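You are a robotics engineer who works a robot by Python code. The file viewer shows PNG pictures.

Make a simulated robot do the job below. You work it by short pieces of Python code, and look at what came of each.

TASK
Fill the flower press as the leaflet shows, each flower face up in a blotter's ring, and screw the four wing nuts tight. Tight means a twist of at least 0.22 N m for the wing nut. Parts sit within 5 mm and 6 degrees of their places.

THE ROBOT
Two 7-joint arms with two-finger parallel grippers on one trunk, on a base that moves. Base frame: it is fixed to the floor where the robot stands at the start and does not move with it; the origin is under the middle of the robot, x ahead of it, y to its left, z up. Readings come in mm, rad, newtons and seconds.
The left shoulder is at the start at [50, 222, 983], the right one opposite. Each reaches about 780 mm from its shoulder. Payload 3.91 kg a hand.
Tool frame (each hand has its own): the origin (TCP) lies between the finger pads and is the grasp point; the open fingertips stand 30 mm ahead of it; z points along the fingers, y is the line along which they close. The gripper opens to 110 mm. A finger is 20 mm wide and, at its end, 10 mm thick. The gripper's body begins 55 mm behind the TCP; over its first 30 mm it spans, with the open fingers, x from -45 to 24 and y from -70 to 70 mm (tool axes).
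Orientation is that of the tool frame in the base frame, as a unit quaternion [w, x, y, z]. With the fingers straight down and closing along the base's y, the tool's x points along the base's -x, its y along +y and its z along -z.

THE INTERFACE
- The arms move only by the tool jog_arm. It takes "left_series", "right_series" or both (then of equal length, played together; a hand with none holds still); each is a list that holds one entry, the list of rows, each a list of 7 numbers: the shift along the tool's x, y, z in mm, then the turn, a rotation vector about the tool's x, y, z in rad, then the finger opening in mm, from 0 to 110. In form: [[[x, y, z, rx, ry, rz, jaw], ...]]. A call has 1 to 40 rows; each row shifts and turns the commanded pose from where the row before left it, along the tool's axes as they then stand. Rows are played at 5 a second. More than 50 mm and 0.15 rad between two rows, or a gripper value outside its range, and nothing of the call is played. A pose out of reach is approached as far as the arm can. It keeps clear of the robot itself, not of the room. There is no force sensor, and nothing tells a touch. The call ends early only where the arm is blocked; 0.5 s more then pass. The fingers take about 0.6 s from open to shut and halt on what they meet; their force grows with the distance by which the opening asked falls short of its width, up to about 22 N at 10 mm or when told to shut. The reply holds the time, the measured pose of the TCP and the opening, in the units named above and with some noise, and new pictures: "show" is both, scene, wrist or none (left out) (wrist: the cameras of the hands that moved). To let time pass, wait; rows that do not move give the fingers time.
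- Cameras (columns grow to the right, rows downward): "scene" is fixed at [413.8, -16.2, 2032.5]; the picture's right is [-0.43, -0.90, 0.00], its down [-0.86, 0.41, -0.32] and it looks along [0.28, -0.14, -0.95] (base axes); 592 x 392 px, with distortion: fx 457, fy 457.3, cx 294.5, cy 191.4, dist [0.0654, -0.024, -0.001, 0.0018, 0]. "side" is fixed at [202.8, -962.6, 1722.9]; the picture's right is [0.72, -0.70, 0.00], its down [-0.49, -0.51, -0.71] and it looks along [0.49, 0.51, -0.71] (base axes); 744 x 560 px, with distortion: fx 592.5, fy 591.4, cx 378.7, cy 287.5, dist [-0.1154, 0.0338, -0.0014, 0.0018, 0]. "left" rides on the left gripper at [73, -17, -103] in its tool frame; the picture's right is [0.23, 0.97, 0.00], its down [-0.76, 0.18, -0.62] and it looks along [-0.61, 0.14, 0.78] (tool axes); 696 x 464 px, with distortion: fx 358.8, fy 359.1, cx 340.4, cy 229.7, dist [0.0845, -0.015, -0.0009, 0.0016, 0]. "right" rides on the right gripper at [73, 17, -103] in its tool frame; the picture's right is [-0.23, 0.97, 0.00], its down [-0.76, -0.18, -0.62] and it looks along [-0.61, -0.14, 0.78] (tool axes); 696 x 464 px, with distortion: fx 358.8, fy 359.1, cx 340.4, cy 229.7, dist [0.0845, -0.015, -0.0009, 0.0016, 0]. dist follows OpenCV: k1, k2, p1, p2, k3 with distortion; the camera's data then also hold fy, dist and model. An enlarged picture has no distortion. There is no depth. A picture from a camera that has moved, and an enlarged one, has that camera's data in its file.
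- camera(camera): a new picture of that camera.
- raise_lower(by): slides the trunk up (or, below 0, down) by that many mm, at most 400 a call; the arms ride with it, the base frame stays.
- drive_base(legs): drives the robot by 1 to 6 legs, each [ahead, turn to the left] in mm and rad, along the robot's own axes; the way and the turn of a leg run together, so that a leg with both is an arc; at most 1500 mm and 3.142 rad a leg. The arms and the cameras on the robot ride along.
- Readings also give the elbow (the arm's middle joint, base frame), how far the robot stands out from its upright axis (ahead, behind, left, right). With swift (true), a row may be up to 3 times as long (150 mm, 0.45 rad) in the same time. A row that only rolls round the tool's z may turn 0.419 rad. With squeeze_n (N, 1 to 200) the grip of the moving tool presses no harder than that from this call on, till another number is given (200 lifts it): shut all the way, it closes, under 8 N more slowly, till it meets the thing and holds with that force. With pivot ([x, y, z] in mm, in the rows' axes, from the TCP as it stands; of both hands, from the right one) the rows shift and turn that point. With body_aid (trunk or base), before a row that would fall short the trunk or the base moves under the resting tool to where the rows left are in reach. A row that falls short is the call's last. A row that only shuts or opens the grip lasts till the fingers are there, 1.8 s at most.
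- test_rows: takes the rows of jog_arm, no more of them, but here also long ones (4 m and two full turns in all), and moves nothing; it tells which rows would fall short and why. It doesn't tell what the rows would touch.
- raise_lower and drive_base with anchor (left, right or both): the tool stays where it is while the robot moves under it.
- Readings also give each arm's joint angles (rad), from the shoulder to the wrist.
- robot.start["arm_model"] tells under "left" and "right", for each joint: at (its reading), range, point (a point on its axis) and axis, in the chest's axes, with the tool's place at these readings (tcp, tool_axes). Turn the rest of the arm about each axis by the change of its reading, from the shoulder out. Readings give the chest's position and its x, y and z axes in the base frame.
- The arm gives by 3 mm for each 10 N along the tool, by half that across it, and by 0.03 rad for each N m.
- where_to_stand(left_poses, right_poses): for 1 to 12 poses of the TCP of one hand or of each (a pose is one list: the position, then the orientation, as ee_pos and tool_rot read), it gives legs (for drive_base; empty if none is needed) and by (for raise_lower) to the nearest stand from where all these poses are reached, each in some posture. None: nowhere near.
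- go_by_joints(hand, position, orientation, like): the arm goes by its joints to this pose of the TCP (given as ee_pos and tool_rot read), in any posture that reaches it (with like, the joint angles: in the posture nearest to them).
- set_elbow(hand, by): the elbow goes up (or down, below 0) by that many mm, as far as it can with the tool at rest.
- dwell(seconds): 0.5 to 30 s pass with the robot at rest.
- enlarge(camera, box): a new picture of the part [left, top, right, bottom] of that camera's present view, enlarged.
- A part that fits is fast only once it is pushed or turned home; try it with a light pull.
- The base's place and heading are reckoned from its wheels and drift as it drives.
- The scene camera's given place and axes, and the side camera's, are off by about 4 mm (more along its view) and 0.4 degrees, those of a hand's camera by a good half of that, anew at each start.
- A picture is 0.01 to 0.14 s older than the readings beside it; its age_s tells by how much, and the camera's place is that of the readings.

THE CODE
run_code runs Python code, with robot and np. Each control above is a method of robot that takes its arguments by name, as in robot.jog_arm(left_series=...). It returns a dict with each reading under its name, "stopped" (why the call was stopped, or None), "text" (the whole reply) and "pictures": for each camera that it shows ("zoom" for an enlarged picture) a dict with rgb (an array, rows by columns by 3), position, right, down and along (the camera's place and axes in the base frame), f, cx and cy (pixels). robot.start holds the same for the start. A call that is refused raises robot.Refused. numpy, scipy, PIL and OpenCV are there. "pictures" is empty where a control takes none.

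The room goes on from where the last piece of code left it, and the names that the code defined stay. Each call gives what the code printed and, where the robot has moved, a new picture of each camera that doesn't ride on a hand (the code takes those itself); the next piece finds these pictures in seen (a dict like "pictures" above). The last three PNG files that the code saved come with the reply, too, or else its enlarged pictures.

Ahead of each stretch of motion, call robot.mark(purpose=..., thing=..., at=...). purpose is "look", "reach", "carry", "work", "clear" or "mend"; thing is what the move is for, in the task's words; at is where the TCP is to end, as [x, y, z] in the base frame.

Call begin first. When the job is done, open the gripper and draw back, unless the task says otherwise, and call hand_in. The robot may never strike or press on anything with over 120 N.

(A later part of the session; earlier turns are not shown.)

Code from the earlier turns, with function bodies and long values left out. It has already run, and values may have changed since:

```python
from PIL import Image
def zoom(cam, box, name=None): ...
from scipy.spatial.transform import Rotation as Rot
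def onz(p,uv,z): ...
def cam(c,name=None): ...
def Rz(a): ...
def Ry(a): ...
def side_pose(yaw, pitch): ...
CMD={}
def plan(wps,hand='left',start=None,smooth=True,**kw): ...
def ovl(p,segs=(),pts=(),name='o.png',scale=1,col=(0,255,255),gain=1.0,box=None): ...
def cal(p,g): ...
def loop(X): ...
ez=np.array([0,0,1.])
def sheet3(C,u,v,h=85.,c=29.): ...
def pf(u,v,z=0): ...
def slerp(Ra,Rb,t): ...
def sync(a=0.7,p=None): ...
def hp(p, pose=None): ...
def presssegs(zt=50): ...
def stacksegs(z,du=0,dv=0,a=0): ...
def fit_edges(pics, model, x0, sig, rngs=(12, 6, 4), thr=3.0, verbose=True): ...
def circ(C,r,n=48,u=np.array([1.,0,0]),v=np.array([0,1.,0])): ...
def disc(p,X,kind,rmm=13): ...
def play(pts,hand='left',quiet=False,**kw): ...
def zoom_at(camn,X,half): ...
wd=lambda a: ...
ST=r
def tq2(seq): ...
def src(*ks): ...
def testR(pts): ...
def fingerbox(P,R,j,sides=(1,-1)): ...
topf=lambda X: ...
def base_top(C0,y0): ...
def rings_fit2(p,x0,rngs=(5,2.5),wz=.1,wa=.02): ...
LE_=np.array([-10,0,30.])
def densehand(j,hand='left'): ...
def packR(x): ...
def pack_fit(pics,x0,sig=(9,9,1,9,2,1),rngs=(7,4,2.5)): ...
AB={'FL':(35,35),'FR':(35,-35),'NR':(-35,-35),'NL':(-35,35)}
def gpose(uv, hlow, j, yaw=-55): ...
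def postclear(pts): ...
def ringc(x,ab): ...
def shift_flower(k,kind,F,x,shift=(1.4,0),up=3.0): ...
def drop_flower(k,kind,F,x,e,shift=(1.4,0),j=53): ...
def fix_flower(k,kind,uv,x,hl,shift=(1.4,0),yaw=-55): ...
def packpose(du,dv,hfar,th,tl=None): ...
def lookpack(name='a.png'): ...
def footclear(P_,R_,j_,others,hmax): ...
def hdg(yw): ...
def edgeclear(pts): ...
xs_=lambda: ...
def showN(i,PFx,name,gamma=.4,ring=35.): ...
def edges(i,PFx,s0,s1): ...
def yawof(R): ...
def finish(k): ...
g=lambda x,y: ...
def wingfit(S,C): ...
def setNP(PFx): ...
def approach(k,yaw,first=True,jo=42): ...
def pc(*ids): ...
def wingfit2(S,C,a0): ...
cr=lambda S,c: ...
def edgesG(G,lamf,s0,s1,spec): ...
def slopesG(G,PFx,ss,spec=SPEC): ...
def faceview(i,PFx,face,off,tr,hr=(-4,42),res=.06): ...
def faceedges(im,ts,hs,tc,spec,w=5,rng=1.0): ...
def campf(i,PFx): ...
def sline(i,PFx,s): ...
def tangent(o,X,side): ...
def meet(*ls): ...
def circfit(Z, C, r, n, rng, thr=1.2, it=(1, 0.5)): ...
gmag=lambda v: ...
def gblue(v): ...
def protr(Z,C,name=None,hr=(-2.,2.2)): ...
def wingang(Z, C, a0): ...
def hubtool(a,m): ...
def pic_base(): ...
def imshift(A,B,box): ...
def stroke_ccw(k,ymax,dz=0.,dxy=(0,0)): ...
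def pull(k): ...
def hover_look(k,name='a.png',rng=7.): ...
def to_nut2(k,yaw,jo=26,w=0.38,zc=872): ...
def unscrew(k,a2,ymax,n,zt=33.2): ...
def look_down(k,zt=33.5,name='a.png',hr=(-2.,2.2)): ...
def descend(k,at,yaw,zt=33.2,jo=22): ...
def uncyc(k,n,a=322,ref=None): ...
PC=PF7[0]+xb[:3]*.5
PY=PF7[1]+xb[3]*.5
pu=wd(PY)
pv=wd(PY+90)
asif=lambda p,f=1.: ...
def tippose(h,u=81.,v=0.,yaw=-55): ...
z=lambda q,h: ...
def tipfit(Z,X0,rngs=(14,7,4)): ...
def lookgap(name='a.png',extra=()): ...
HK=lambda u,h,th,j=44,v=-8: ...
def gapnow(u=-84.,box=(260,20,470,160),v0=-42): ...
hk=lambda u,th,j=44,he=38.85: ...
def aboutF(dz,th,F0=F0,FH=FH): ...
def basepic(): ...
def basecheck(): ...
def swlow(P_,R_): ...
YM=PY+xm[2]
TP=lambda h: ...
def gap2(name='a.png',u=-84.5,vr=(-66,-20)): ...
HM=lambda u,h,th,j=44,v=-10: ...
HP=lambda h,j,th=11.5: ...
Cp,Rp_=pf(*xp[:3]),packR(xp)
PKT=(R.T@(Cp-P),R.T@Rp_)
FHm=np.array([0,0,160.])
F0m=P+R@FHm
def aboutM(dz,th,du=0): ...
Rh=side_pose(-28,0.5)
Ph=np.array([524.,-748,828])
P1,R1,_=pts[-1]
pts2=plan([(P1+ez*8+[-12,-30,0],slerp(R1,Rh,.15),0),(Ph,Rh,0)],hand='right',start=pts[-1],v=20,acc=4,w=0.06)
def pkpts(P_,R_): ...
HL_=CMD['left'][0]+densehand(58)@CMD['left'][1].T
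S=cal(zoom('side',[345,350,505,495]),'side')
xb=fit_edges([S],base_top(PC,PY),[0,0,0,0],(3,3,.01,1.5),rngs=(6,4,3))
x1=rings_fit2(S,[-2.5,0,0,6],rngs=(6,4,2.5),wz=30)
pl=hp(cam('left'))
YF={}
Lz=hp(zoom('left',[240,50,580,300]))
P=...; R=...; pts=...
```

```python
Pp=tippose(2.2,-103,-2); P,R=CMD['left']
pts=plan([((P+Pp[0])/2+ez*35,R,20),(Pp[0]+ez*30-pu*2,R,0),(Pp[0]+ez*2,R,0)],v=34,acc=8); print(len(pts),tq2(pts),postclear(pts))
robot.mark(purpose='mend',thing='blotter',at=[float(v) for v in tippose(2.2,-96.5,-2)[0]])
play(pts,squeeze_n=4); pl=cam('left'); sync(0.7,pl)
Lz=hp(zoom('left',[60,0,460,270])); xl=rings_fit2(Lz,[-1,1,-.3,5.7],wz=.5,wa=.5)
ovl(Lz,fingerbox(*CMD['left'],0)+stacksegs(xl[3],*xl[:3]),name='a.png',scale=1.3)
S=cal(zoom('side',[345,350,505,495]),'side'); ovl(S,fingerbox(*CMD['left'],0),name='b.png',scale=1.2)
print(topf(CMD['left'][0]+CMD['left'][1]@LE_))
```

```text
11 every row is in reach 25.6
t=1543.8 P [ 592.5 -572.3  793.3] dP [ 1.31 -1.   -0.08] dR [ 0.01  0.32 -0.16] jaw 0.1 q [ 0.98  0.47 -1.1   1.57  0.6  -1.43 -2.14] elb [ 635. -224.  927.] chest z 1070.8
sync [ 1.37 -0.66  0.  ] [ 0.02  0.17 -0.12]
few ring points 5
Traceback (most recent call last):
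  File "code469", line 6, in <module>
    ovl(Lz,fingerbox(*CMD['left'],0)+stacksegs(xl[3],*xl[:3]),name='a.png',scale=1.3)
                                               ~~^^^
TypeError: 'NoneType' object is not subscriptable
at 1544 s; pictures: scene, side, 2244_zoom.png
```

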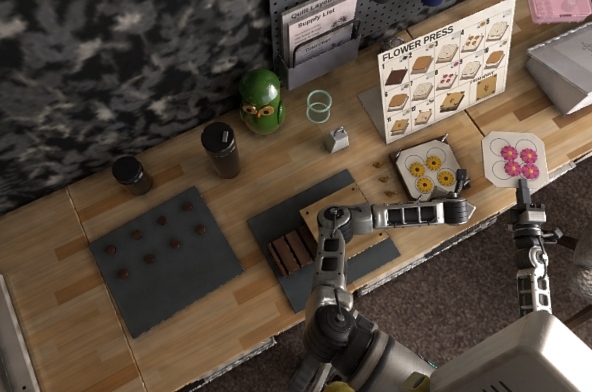

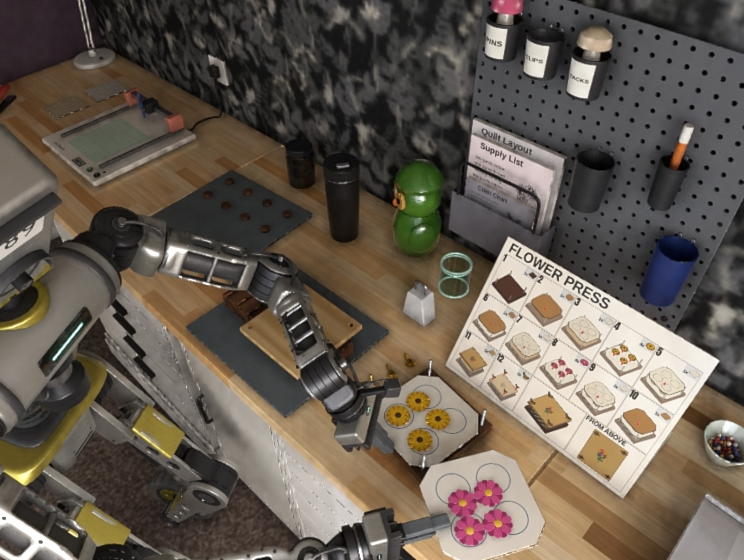

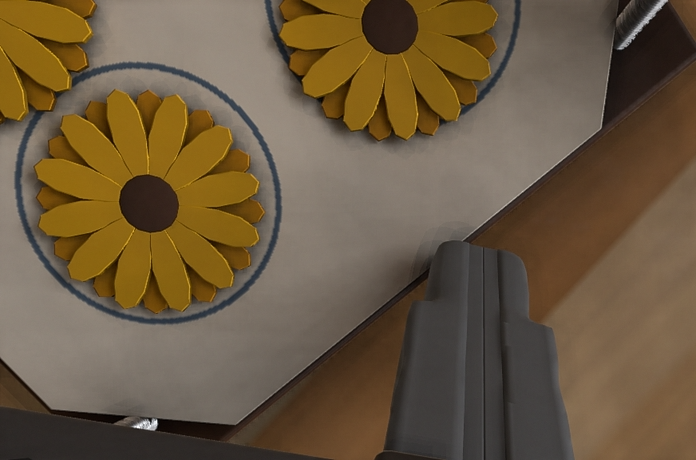

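```python
Lz=hp(zoom('left',[60,0,460,270]))
xl=rings_fit2(Lz,[-1,1,-.3,5.7],rngs=(2.8,2),wz=.5,wa=.5)
if xl is None: xl=np.array([-1,1,-.3,5.7])
ovl(Lz,fingerbox(*CMD['left'],0)+stacksegs(xl[3],*xl[:3])+presssegs(49.5),name='a.png',scale=1.3)
S=cal(zoom('side',[345,350,505,495]),'side'); ovl(S,fingerbox(*CMD['left'],0),name='b.png',scale=1.2); print(rings_fit2(S,x1,wz=30))
print(topf(CMD['left'][0]+CMD['left'][1]@LE_))
```

```text
rings [-1.06  0.95  0.15  5.69] 72 0.04
rings [-3.38 -0.39  0.02  6.  ] 192 0.13
[-3.38 -0.39  0.02  6.  ]
[-102.07   -2.37    4.19]
at 1548 s; pictures: a.png, b.png
```

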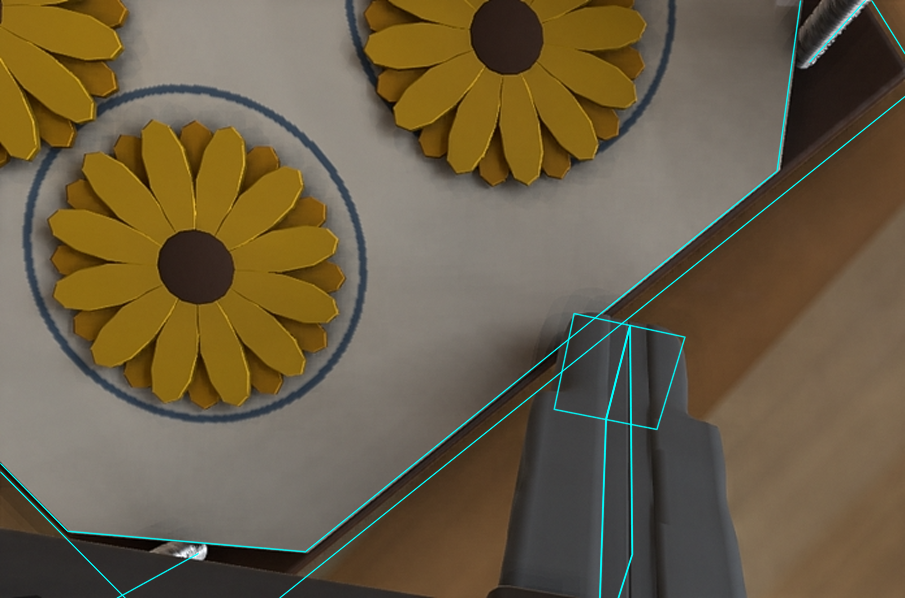

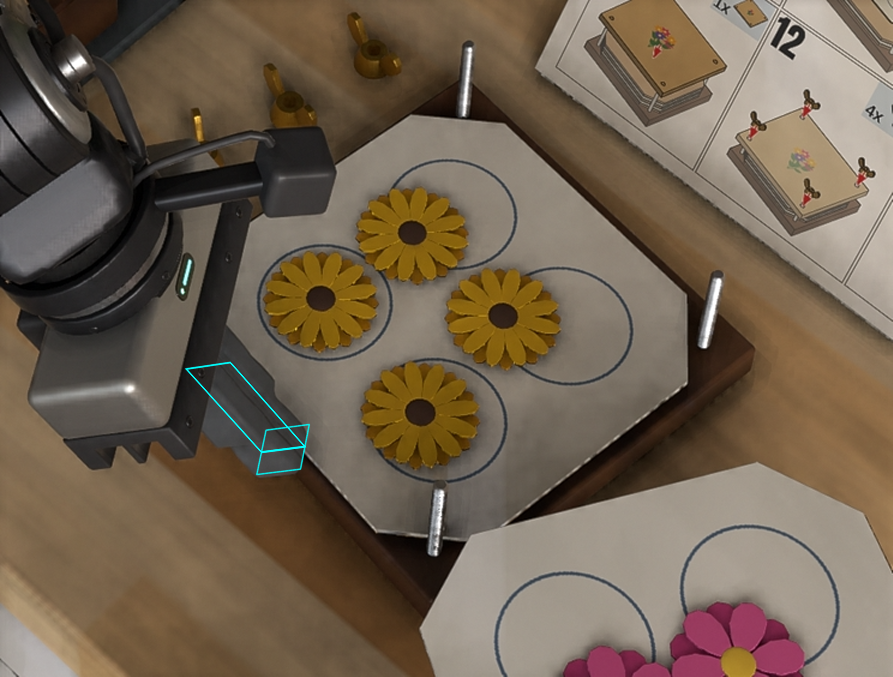

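```python
BP1=zoom('side',[455,400,505,450])['rgb']
play([tippose(h,u,-2) for h,u in((3.2,-101),(2.2,-99.6),(1.8,-98.2),(1.8,-97),(1.8,-96),(1.8,-95.4))])
def blot(x0=None):
    S=cal(zoom('side',[345,350,505,495]),'side'); x=rings_fit2(S,x1 if x0 is None else x0,wz=30); print('base',imshift(BP1,zoom('side',[455,400,505,450])['rgb'],(250,150,480,400))); return x,S
x1n,S=blot(); Lz=hp(zoom('left',[60,0,460,270])); ovl(Lz,stacksegs(xl[3],*xl[:3]),name='a.png',scale=1.3)
```

```text
t=1551.2 P [ 598.6 -571.5  791.5] dP [-0.16  0.54  0.52] dR [ 0.18 -0.01  0.04] jaw 0.1 q [ 0.97  0.48 -1.1   1.56  0.61 -1.42 -2.15] elb [ 635. -224.  926.] chest z 1070.9
rings [-0.06  0.04  0.05  6.  ] 200 0.1
base (np.int64(12), np.int64(-13), 0.61)
at 1553 s; pictures: scene, side, a.png
```

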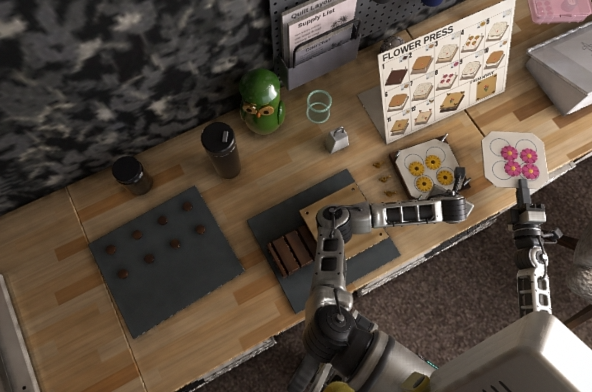

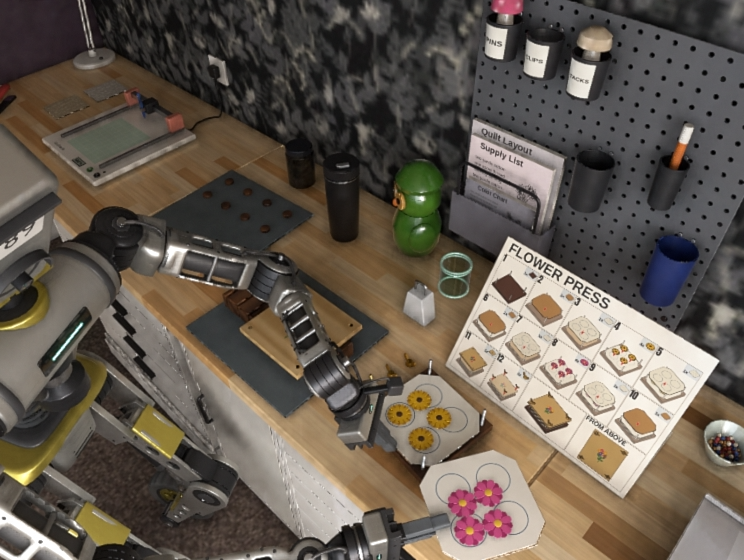

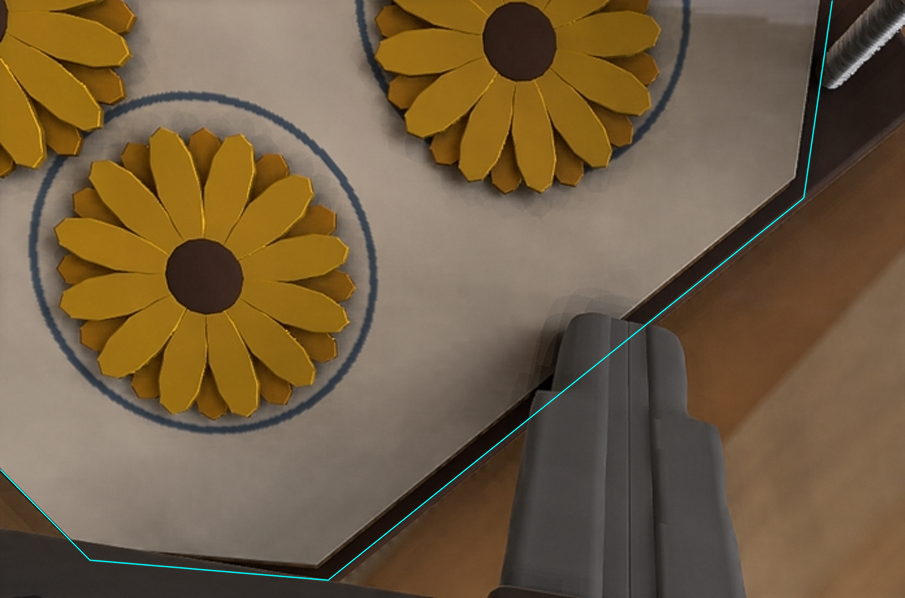

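```python
xb=fit_edges([S],base_top(PC,PY),[0,0,0,0],(3,3,.01,1.5),rngs=(6,4,3)); x1=x1n
for k in YF:
    X=pf(*(YF[k]+[3,0]),6+3.7); uv2,r_=disc(S,X,'y'); YF[k]=topf(onz(S,uv2,X[2]))[:2]; print(k,YF[k],'from ring',YF[k]-ringc(x1,AB[k]))
off=np.array([2.0,1.2]); xL=np.array([*(x1[:2]+off),0.1,5.7])
def look_flower(uvg,kind,x0,name='a.png',box=(140,20,520,290),wz=.1):
    Lz=hp(zoom('left',box)); x=rings_fit2(Lz,x0,wz=wz,wa=.5)
    if x is None: x=rings_fit2(Lz,x0,rngs=(2.8,2),wz=max(wz,.5),wa=.5)
    if x is None: x=np.array(x0)
    X=pf(*uvg,x[3]+3.7); uv,r_=disc(Lz,X,kind); F=topf(onz(Lz,uv,X[2]))[:2]
    if name: ovl(Lz,[s for a in(-35,35) for b in(-35,35) for s in loop(circ(pf(*(Rz(x[2])[:2,:2]@[a,b]+x[:2]),x[3]),27.54))],pts=[pf(*F,x[3]+3.7)],name=name,scale=1.2)
    return F,x,r_
P,R=CMD['left']; uv=YF['NR']+off+1.0*hdg(-45); Pg,Rg_,_=gpose(uv,7.6,57,-45); z=lambda q,h:np.array([q[0],q[1],h])
pts=plan([(P-pu*3+ez*8,R,0),(z(P+(Pg-P)*.15,Pg[2]+16),R,20),(z(P+(Pg-P)*.6,Pg[2]+18),slerp(R,Rg_,.6),50),(Pg+ez*11,Rg_,57),(Pg,Rg_,57)],v=18,acc=6)
oth={q:YF[q]+off for q in YF}
print(len(pts),tq2(pts),postclear(pts)); print([(round(p[2]),round(float(topf(p[0]+p[1]@LE_)[2]),1),(lambda d:None if d is None else min(d.values()))(footclear(*p,oth,12))) for p in pts])
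```

```text
fit [ 0.05 -0.24 -0.   -0.03] n [29] med 0.37
FL [13.9  36.27] from ring [-21.    1.2]
FR [ 16.42 -17.71] from ring [-18.55  17.22]
NR [-39.83 -30.15] from ring [-4.8   4.84]
NL [-37.08  35.45] from ring [-1.99  0.45]
8 every row is in reach 11.4
[(0, 6.5, 30.4), (7, 16.1, None), (23, 24.0, None), (41, 25.4, None), (52, 25.1, None), (55, 21.6, None), (57, 12.9, None), (57, 7.6, 5.0)]
at 1555 s; pictures: scene, side
```

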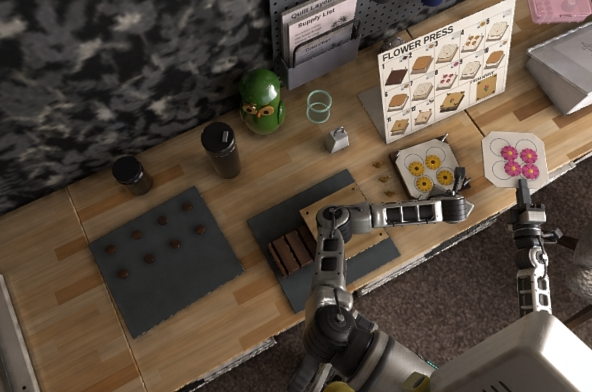

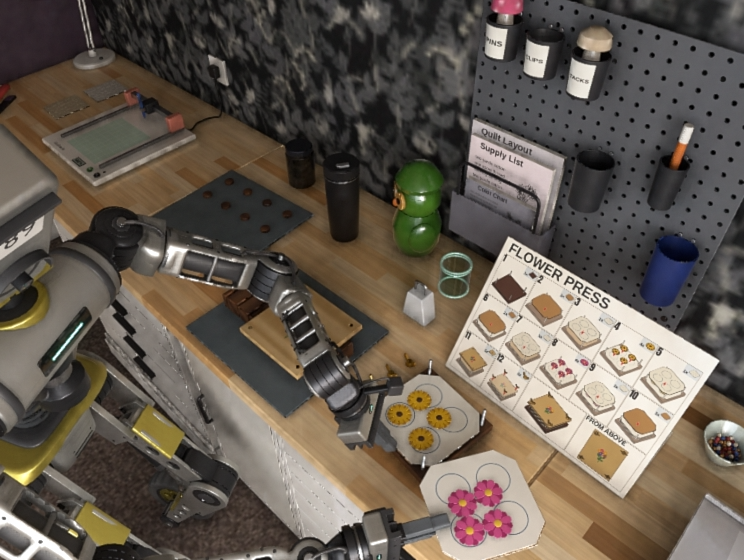

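```python
pts=plan([(P-pu*3+ez*8,R,0),(z(P+(Pg-P)*.15,Pg[2]+16),R,45),(z(P+(Pg-P)*.6,Pg[2]+18),slerp(R,Rg_,.6),57),(Pg+ez*11,Rg_,57),(Pg,Rg_,57)],v=15,acc=4.5)
print(len(pts),postclear(pts),[round(p[2]) for p in pts])
robot.mark(purpose='mend',thing='yellow flower',at=[float(v) for v in Pg])
play(pts); F,x2,r_=look_flower(uv,'y',xL); print('flower off the pads',F-uv,'tip over blotter',7.6-x2[3],'from ring',F-ringc(x2,AB['NR']))
S=cal(zoom('side',[345,350,505,495]),'side'); Image.fromarray(S['rgb']).save('b.png')
```

```text
9 11.1 [0, 11, 38, 50, 56, 57, 57, 57, 57]
t=1557.6 P [ 653.9 -603.2  798.3] dP [1.31 2.02 1.52] dR [0.27 0.04 0.03] jaw 56.5 q [ 1.06  0.39 -1.07  1.26  0.6  -1.39 -2.15] elb [ 622. -252.  940.] chest z 1070.8
rings [ 4.33  1.6  -0.46  6.29] 74 0.05
flower off the pads [1.87 1.95] tip over blotter 1.3102684792761785 from ring [-4.24  5.49]
at 1559 s; pictures: scene, side, a.png, b.png
```

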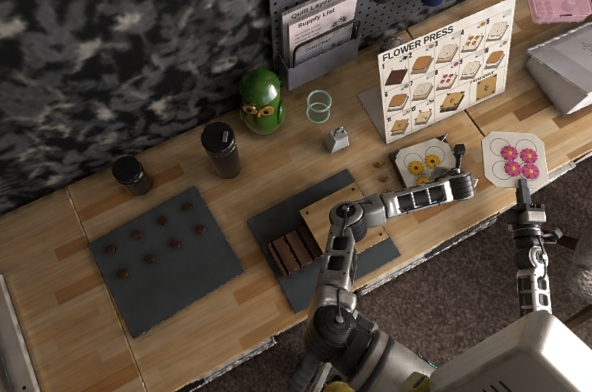

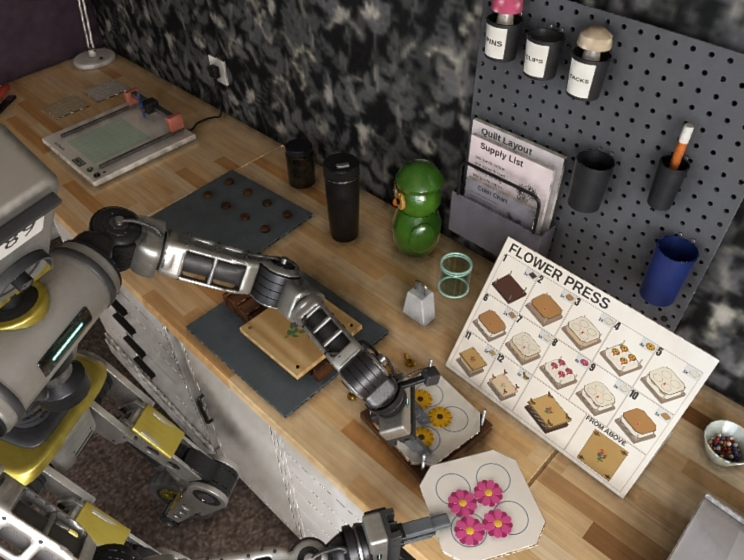

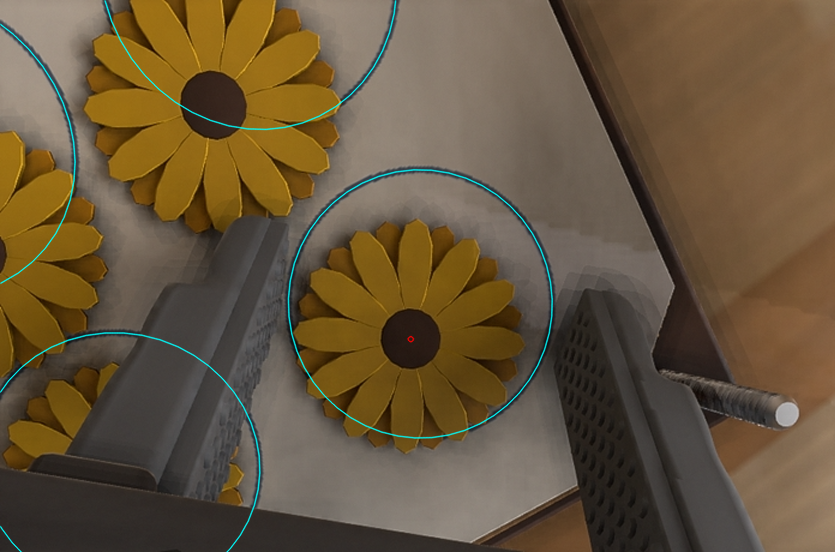

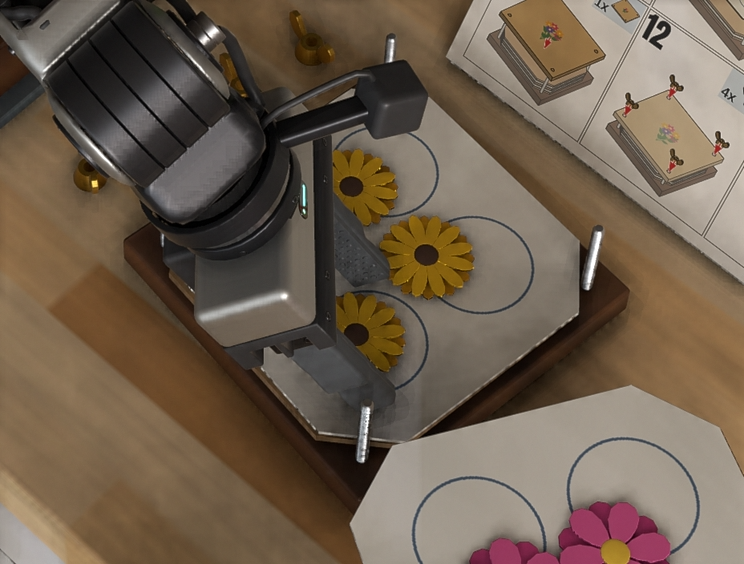

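```python
P,R=CMD['left']; e=(F-uv)*.85; P=P+pu*e[0]+pv*e[1]+ez*.15
play([(P,R,57),(P,R,57),(P,R,0)],quiet=True)
F,x2,r_=look_flower(F,'y',x2); print('gripped',ST['left_opening'],F); assert 42<ST['left_opening']<50
Z0=(0.,0.)
F2,x2,e=shift_flower('NR','y',F,x2,Z0); assert np.linalg.norm(e)<3.5
F2,x2=drop_flower('NR','y',F2,x2,e,Z0)
```

```text
rings [ 5.33  1.58 -0.38  6.17] 65 0.05
gripped 45.0 [-31.33 -30.75]
rings [ 5.1   2.3  -0.37  6.44] 85 0.06
NR held, off target by [ 0.21 -0.73] opening 45.0
rings [ 4.79  1.82 -0.38  6.4 ] 105 0.05
NR let go, from ring centre [ 0.45 -0.25]
at 1568 s; pictures: scene, side, a.png
```

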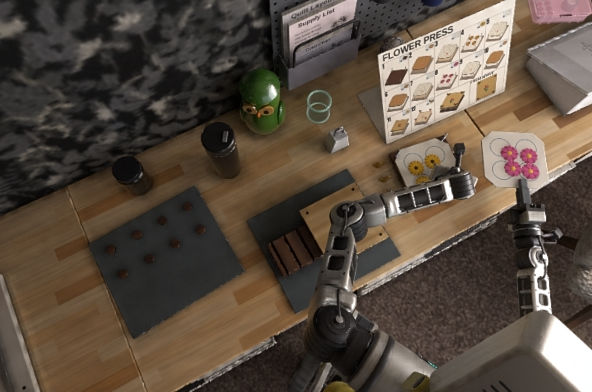

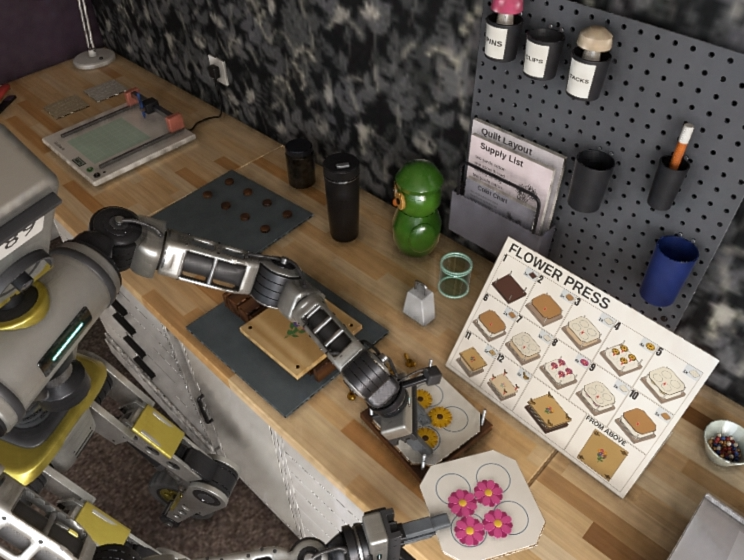

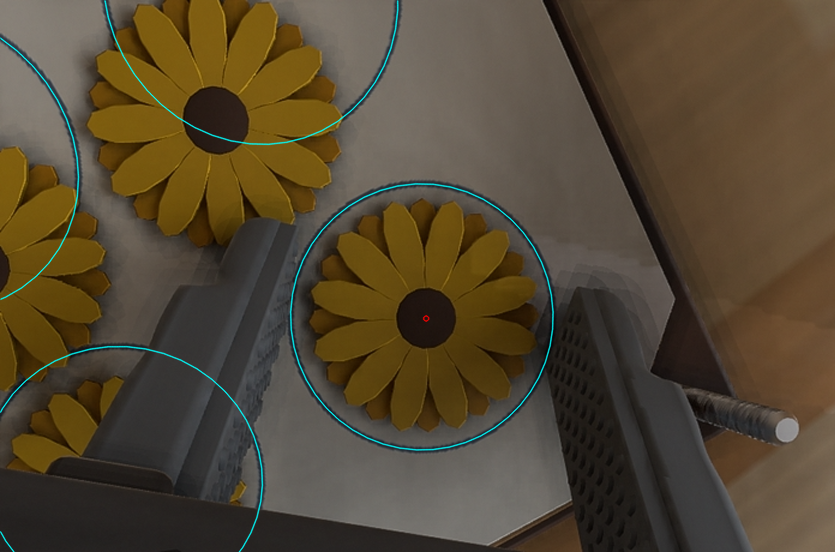

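```python
YH={k:YF[k]+x2[:2]-x1[:2] for k in YF}; YH['NR']=F2
YH['FR'],_,_=look_flower(YH['FR'],'y',x2,name=None); print(YH)
def bestyaw(k,H,x,hl,yaws=(-60,-55,-50,-45,-40,-35,-30,-20,-10,0,10)):
    oth={q:H[q] for q in H if q!=k}; out=[]
    for yw in yaws:
        Pf,Rf,_=gpose(H[k]+hdg(yw),hl,57,yw); Pt,Rt,_=gpose(ringc(x,AB[k])+hdg(yw),hl,53,yw)
        out.append((yw,postclear([(Pf,Rf,57)]),postclear([(Pt,Rt,53)]),min(footclear(Pf,Rf,57,oth,x[3]+6).values()),min(footclear(Pt,Rt,53,oth,x[3]+6).values())))
    for o in out: print(k,o)
    return out
o=bestyaw('FR',YH,x2,x2[3]+1.6)
yw=max(o,key=lambda t:min(t[1:])-abs(t[0]+45)*.1)[0]; print('yaw',yw)
assert min([t for t in o if t[0]==yw][0][1:])>4
F2,x2=fix_flower('FR','y',YH['FR']+hdg(yw),x2,x2[3]+1.6,shift=Z0,yaw=yw); YH['FR']=F2
```

```text
rings [ 4.84  1.83 -0.4   6.43] 101 0.06
{'FL': array([18.75, 38.06]), 'FR': array([ 21.85, -15.44]), 'NR': array([-29.99, -33.2 ]), 'NL': array([-32.23,  37.24])}
FR (-60, 33.6, 23.4, -3.5, 20.5)
FR (-55, 34.7, 30.2, -1.0, 23.3)
FR (-50, 34.9, 36.5, 1.9, 26.3)
FR (-45, 34.5, 35.3, 5.0, 29.4)
FR (-40, 34.3, 28.7, 8.0, 32.6)
FR (-35, 33.5, 24.0, 4.8, 30.5)
FR (-30, 26.3, 22.1, 1.6, 27.6)
FR (-20, 17.1, 23.1, -4.1, 22.2)
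FR (-10, 21.5, 17.1, -7.8, 17.9)
FR (0, 29.4, 11.9, -8.5, 15.1)
FR (10, 31.8, 9.8, -8.8, 14.4)
yaw -40
FR 7 every row is in reach 15.2
rings [ 3.99  1.07 -0.64  5.75] 96 0.04
   before grip: flower off the pads by [-1.61 -0.19] tip over blotter 2.26
rings [ 3.53  1.03 -0.64  5.85] 94 0.04
   gripped 45.9 [ 21.56 -14.8 ]
rings [ 4.28  1.72 -0.76  5.87] 62 0.06
FR held, off target by [-0.71 -0.62] opening 45.9
few ring points 13
rings [ 4.72  2.31 -0.78  6.73] 87 0.07
FR let go, from ring centre [-0.62 -0.7 ]
at 1580 s; pictures: scene, side, a.png
```

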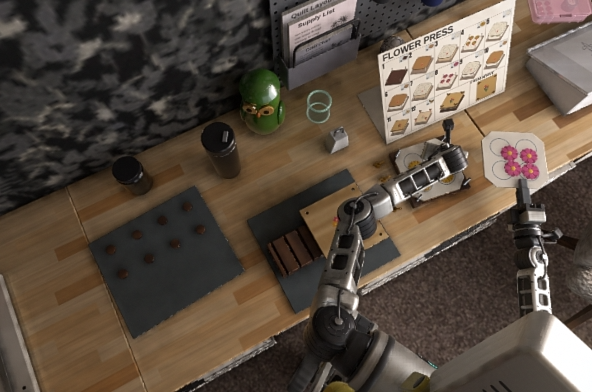

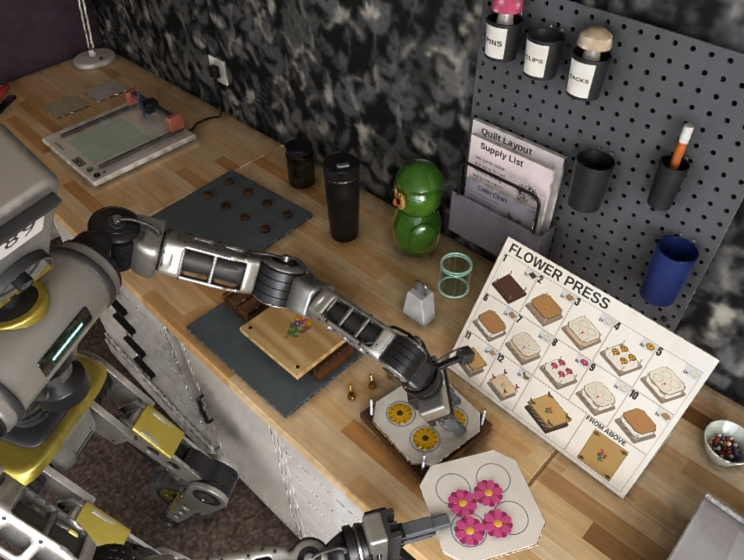

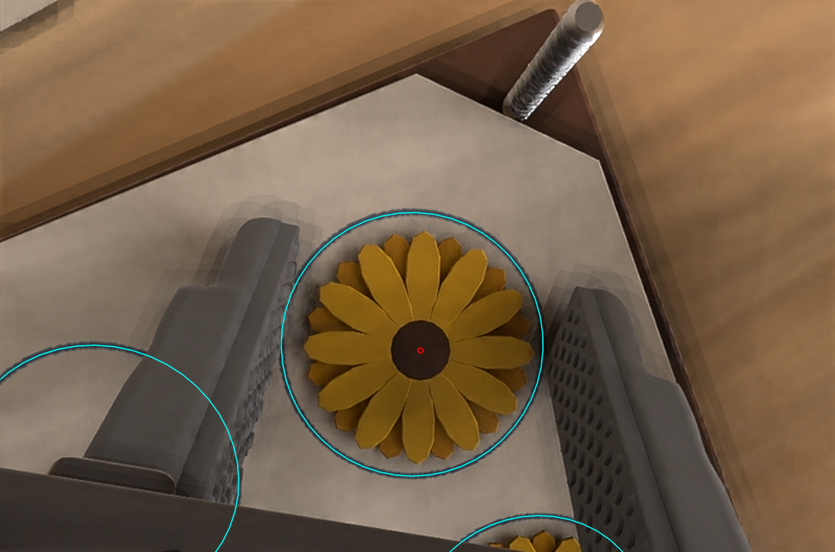

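```python
def drop_flower(k,kind,F,x,e,shift=(0,0),j=53):
    P,R=CMD['left']; pts=[]
    if np.linalg.norm(e)>0.6: P=P-(pu*e[0]+pv*e[1])*.85; pts=[(P,R,0),(P,R,0)]
    play(pts+[(P,R,j)],quiet=True)
    F2,x2,r_=look_flower(F,kind,x); print(k,'let go, from ring centre',(F2-ringc(x2,AB[k])).round(2)); return F2,x2
xa=np.array([4.0,1.5,-0.5,6.1])
for k in('FL','NL'): YH[k]=ringc(xa,AB[k])+YF[k]-ringc(x1,AB[k])
o=bestyaw('FL',YH,xa,7.8,yaws=(-55,-50,-45,-40,-35,-30))
yw=max(o,key=lambda t:min(min(t[1:]),10)-abs(t[0]+45)*.1)[0]; print('yaw',yw)
assert min([t for t in o if t[0]==yw][0][1:])>4
F2,x2=fix_flower('FL','y',YH['FL']+hdg(yw),xa,7.8,shift=Z0,yaw=yw); YH['FL']=F2
```

```text
FL (-55, 19.6, 7.4, 8.1, 23.7)
FL (-50, 21.2, 7.6, 11.4, 20.8)
FL (-45, 21.7, 6.7, 14.4, 18.0)
FL (-40, 21.5, 7.5, 17.0, 15.6)
FL (-35, 21.6, 7.8, 19.5, 13.4)
FL (-30, 22.5, 8.7, 21.7, 11.6)
yaw -30
FL 8 every row is in reach 22.5
rings [ 4.37  2.22 -0.61  7.33] 128 0.05
   before grip: flower off the pads by [-0.3   1.41] tip over blotter 0.47
rings [ 4.28  2.46 -0.56  6.47] 127 0.05
   gripped 45.0 [19.6 37.5]
few ring points 10
rings [ 3.61  2.1  -0.64  6.05] 129 0.05
FL held, off target by [0.61 0.35] opening 45.0
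few ring points 4
rings [ 4.48  2.43 -0.67  6.55] 130 0.07
FL let go, from ring centre [-0.91 -0.23]
at 1594 s; pictures: scene, side, a.png
```

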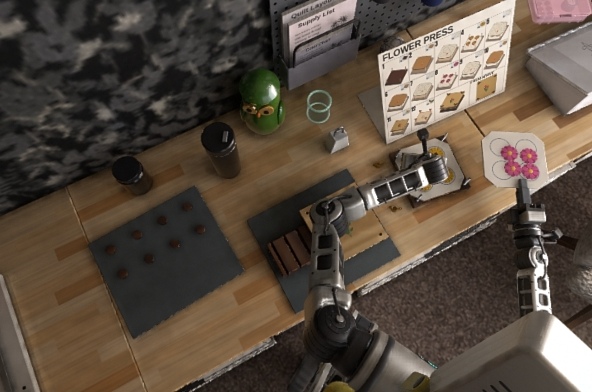

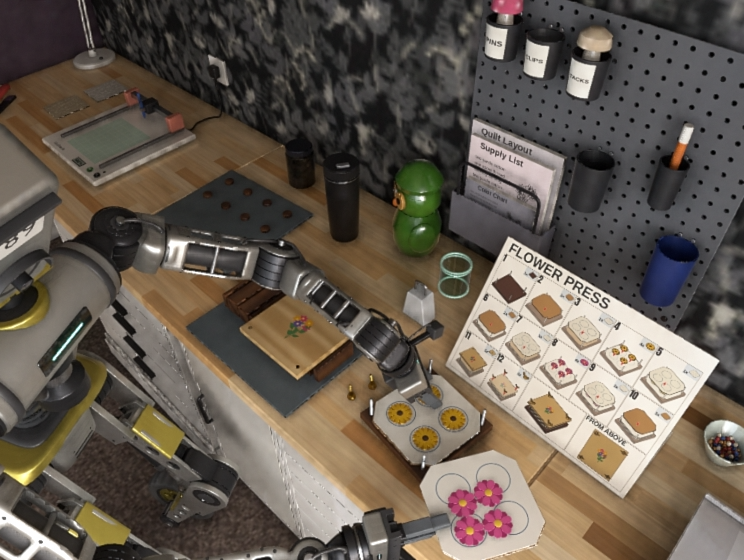

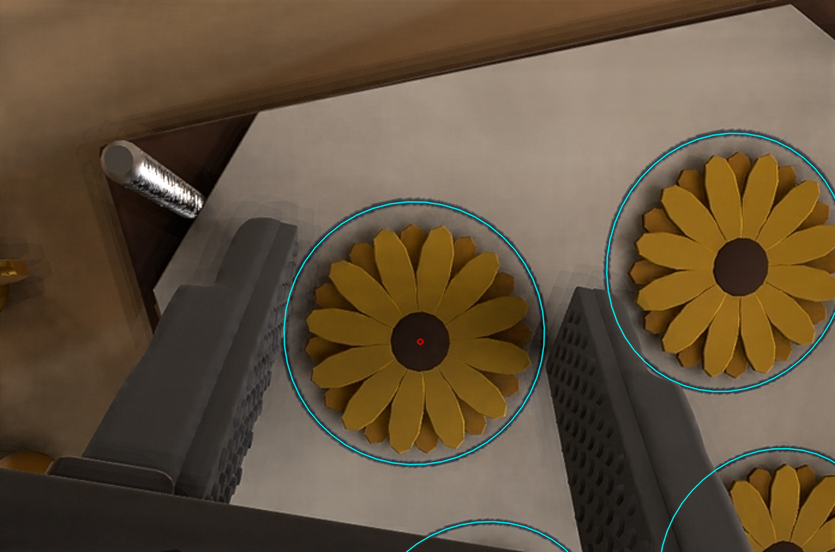

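```python
xa=np.array([4.3,1.9,-0.5,6.3]); YH['NL']=ringc(xa,AB['NL'])+YF['NL']-ringc(x1,AB['NL'])
o=bestyaw('NL',YH,xa,8,yaws=(-55,-45,-40,-35,-30))
yw=max(o,key=lambda t:min(min(t[1:]),10)-abs(t[0]+40)*.1)[0]; print('yaw',yw)
assert min([t for t in o if t[0]==yw][0][1:])>4
F2,x2=fix_flower('NL','y',YH['NL']+hdg(yw),xa,8.0,shift=Z0,yaw=yw); YH['NL']=F2
```

```text
NL (-55, 22.2, 21.3, 19.8, 18.6)
NL (-45, 20.7, 19.4, 19.4, 18.8)
NL (-40, 21.7, 20.2, 16.6, 16.3)
NL (-35, 22.2, 21.0, 14.0, 14.1)
NL (-30, 22.1, 20.9, 11.8, 12.3)
yaw -40
NL 7 every row is in reach 9.4
rings [ 5.03  1.24 -0.54  6.64] 129 0.05
   before grip: flower off the pads by [-0.2   0.04] tip over blotter 1.36
few ring points 7
rings [ 4.9   1.62 -0.52  6.45] 144 0.05
   gripped 45.0 [-28.64  35.78]
few ring points 0
rings [ 4.53  1.57 -0.51  6.3 ] 147 0.07
NL held, off target by [0.34 0.03] opening 44.9
few ring points 0
rings [ 4.24  1.56 -0.5   6.82] 161 0.06
NL let go, from ring centre [0.63 0.19]
at 1607 s; pictures: scene, side, a.png
```

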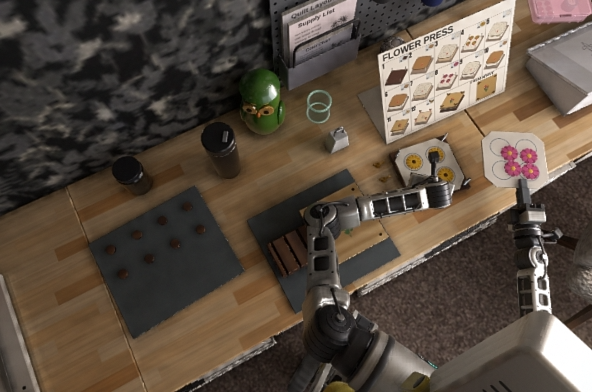

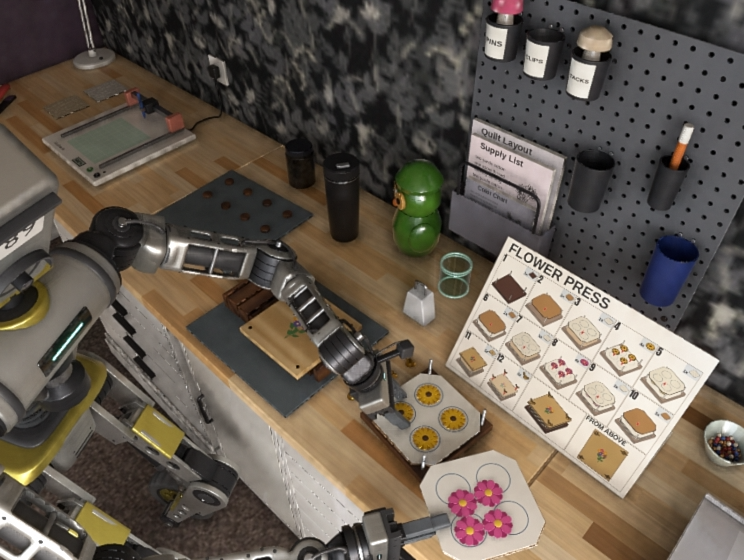

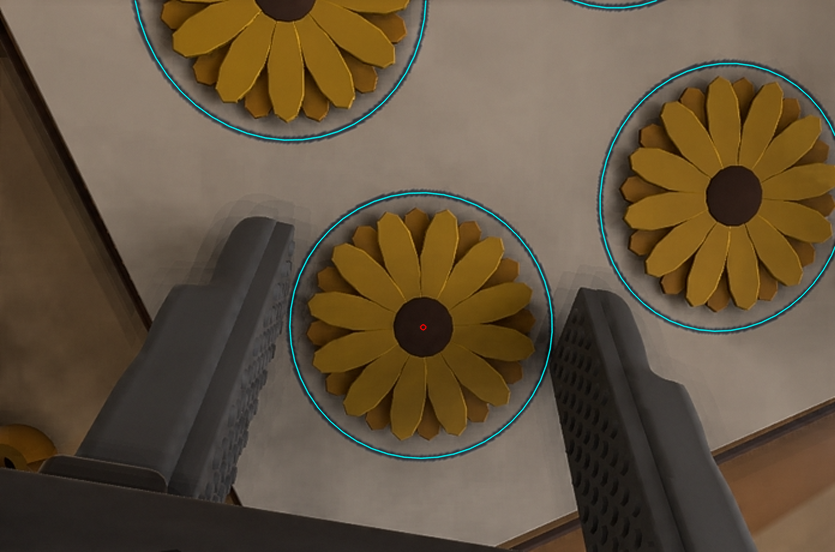

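```python
P,R=CMD['left']; Pw=np.array([735.,-535,925]); robot.mark(purpose='clear',thing='yellow flower',at=[float(v) for v in Pw])
pts=plan([(P+ez*22,R,55),(P+[22,0,75],R,57),(Pw,R,57)],v=34,acc=8); print(tq2(pts),postclear(pts)); r=play(pts)
S=cal(zoom('side',[345,350,505,495]),'side'); x1=rings_fit2(S,x1,rngs=(2.8,2),wz=30,wa=.02); YF1={}
xb=fit_edges([S],base_top(PC,PY),[0,0,0,0],(3,3,.01,1.5),rngs=(6,4,3))
for k in AB:
    X=pf(*ringc(x1,AB[k]),6+3.7); uv,_=disc(S,X,'y'); YF1[k]=topf(onz(S,uv,X[2]))[:2]; print(k,'from ring',(YF1[k]-ringc(x1,AB[k])).round(2),'from nominal',(YF1[k]-AB[k]).round(2))
Image.fromarray(S['rgb']).resize((1042,790),Image.BICUBIC).save('a.png')
P,R=CMD['right']; Cg=P+R@PKT[0]
Sg_=zoom_at('side',Cg,58); Cg_=zoom_at('scene',Cg,40)
g=topf(Cg); xp=pack_fit([Sg_,Cg_],[*g,-28-PY,1,0],sig=(9,9,2,9,2,1),rngs=(9,5,2.5))
Cp,Rp_=pf(*xp[:3]),packR(xp); print('pack top centre in tool',R.T@(Cp-P),'was',PKT[0],'rot',np.degrees(Rot.from_matrix(Rp_@(Rz(-28)@Ry(.5)).T).as_rotvec()))
ovl(Sg_,loop(sheet3(Cp,Rp_[:,0],Rp_[:,1])),name='b.png',scale=1.1)
zoom('right',[250,20,420,240],'c.png')
```

```text
every row is in reach 28.6
t=1609.3 P [ 734.9 -534.7  926.6] dP [-0.1  0.3  1.6] dR [0.06 0.01 0.06] jaw 56.8 q [ 1.2   0.65 -0.92  1.46  0.78 -1.63 -2.25] elb [ 676. -203.  995.] chest z 1070.8
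rings [ 2.32  0.76 -0.72  6.  ] 304 0.1
fit [ 0.54  0.14  0.   -0.18] n [44] med 0.23
FL from ring [-1.1  -0.46] from nominal [ 1.66 -0.14]
FR from ring [-0.88 -1.05] from nominal [ 1.   -0.73]
NR from ring [ 0.09 -0.64] from nominal [1.97 0.56]
NL from ring [ 0.33 -0.13] from nominal [3.1  1.07]
pack [ -68.09 -204.74   69.48  -22.95    1.02   -0.1 ] [188, 178] 0.27
pack top centre in tool [-10.52  -0.48  91.51] was [-11.1   -2.44  90.91] rot [ 0.16  0.51 -0.57]
at 1615 s; pictures: scene, side, a.png, b.png, c.png
```

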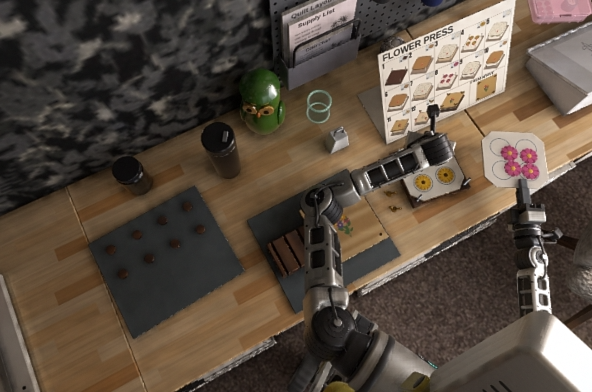

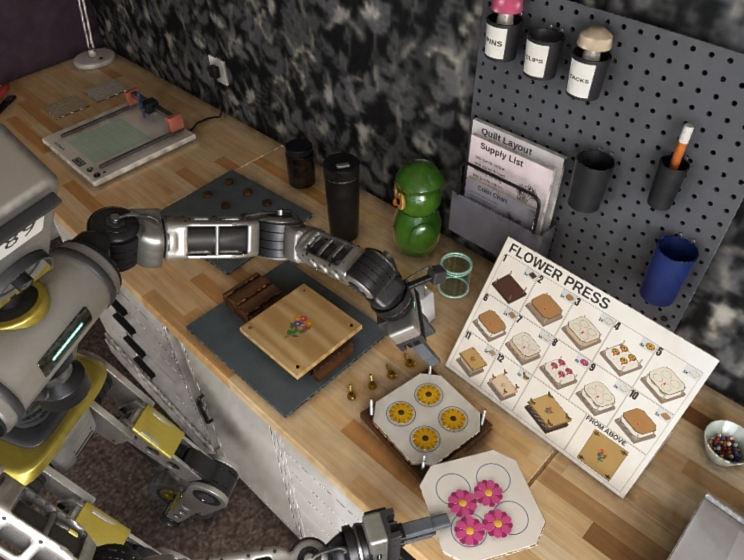

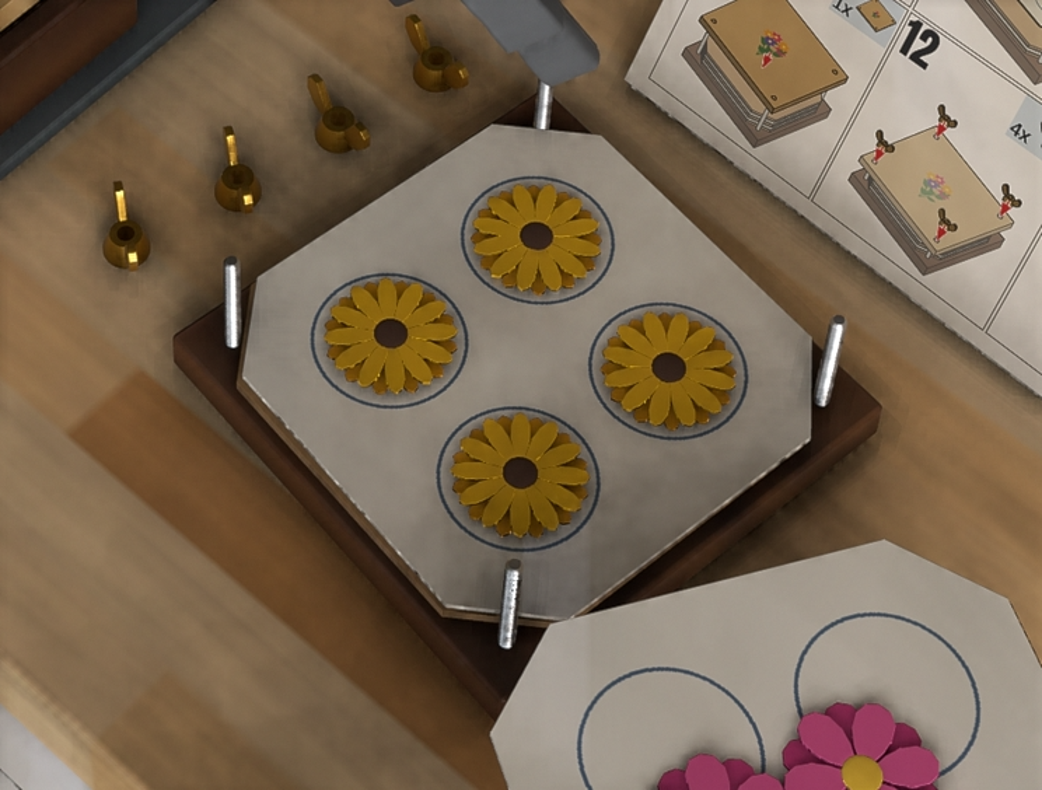

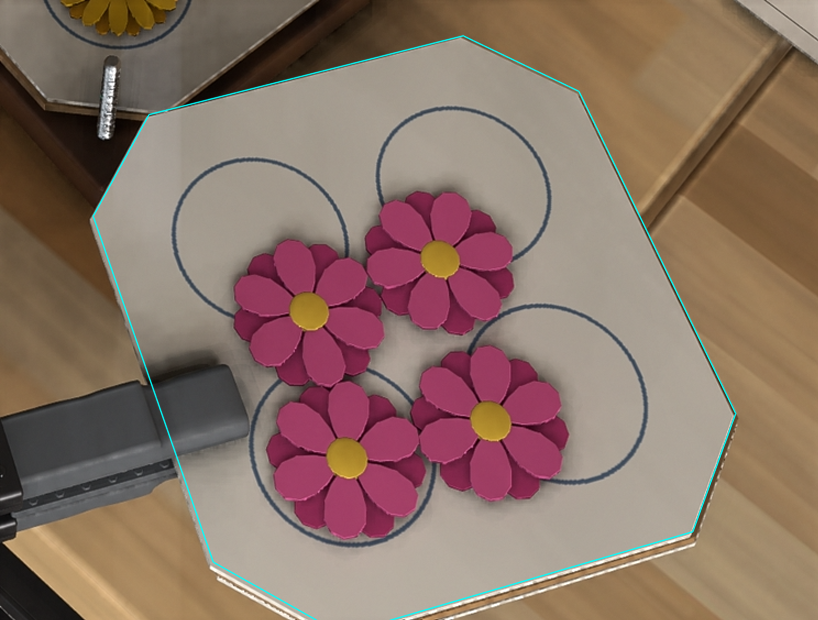

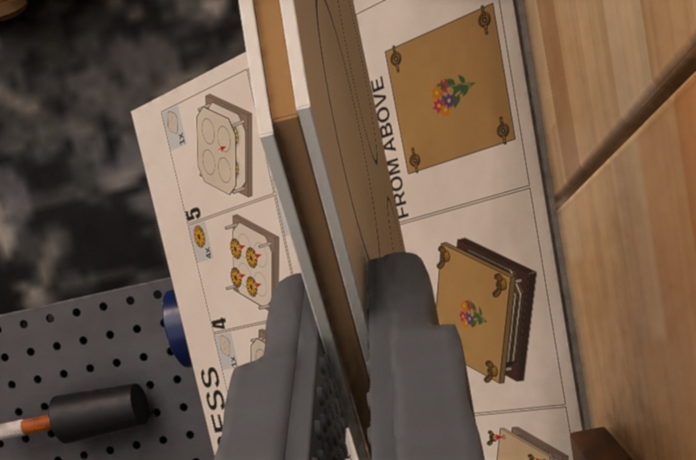

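```python
PC=PC+[xb[0],xb[1],0]; PY=PY+xb[3]*.5; pu,pv=wd(PY),wd(PY+90); print(PC,PY)
P,R=CMD['right']; Pa,Ra,_=packpose(0.3,0,60,4)
pts=plan([(P+(Pa-P)*.45+ez*10,slerp(R,Ra,.5),0),(Pa+ez*4-pv*14,slerp(R,Ra,.93),0),(Pa,Ra,0)],hand='right',v=20,acc=4,w=0.06)
print(len(pts),Pa,testR(pts+plan([packpose(0,0,7,11.5)],hand='right',start=pts[-1])))
lo=[round(float(pkpts(*p[:2])[:,2].min()-PC[2]-49.5),1) for p in pts]; print('over post tops',lo)
HL_=CMD['left'][0]+densehand(57)@CMD['left'][1].T; dl=[round(float(np.linalg.norm((pkpts(*p[:2])+ez*12)[:,None]-HL_[None],axis=2).min())) for p in pts]; print('to left hand',dl)
assert min(lo)>8 and min(dl)>25
robot.mark(purpose='mend',thing='blotter',at=[float(v) for v in packpose(1,0,6.5,11.5)[0]])
r=play(pts,'right'); xp=lookpack()
```

```text
[ 698.07 -584.43  758.2 ] -5.70685423101889
14 [ 607.03 -586.48  834.46] every row is in reach
over post tops [13.6, 14.9, 16.7, 18.8, 20.6, 21.1, 20.2, 19.0, 17.6, 16.0, 14.4, 12.7, 10.1, 8.7]
to left hand [159, 151, 138, 121, 100, 81, 65, 55, 53, 54, 55, 57, 59, 60]
t=1620.2 P [ 607.9 -586.2  833.5] dP [ 0.87  0.28 -0.96] dR [0.03 0.02 0.08] jaw 7.0 q [ 0.86  0.1  -1.18  1.13 -0.57  0.02 -0.19] elb [ 136. -518.  883.] chest z 1070.8
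pack [-0.38 -0.33 71.05 -0.61  3.99  0.27] [173, 56] 0.12
predicted [ 0.58 -0.   73.91] mid centre [-0.66 -0.31 67.06]
at 1620 s; pictures: scene, side, a.png
```

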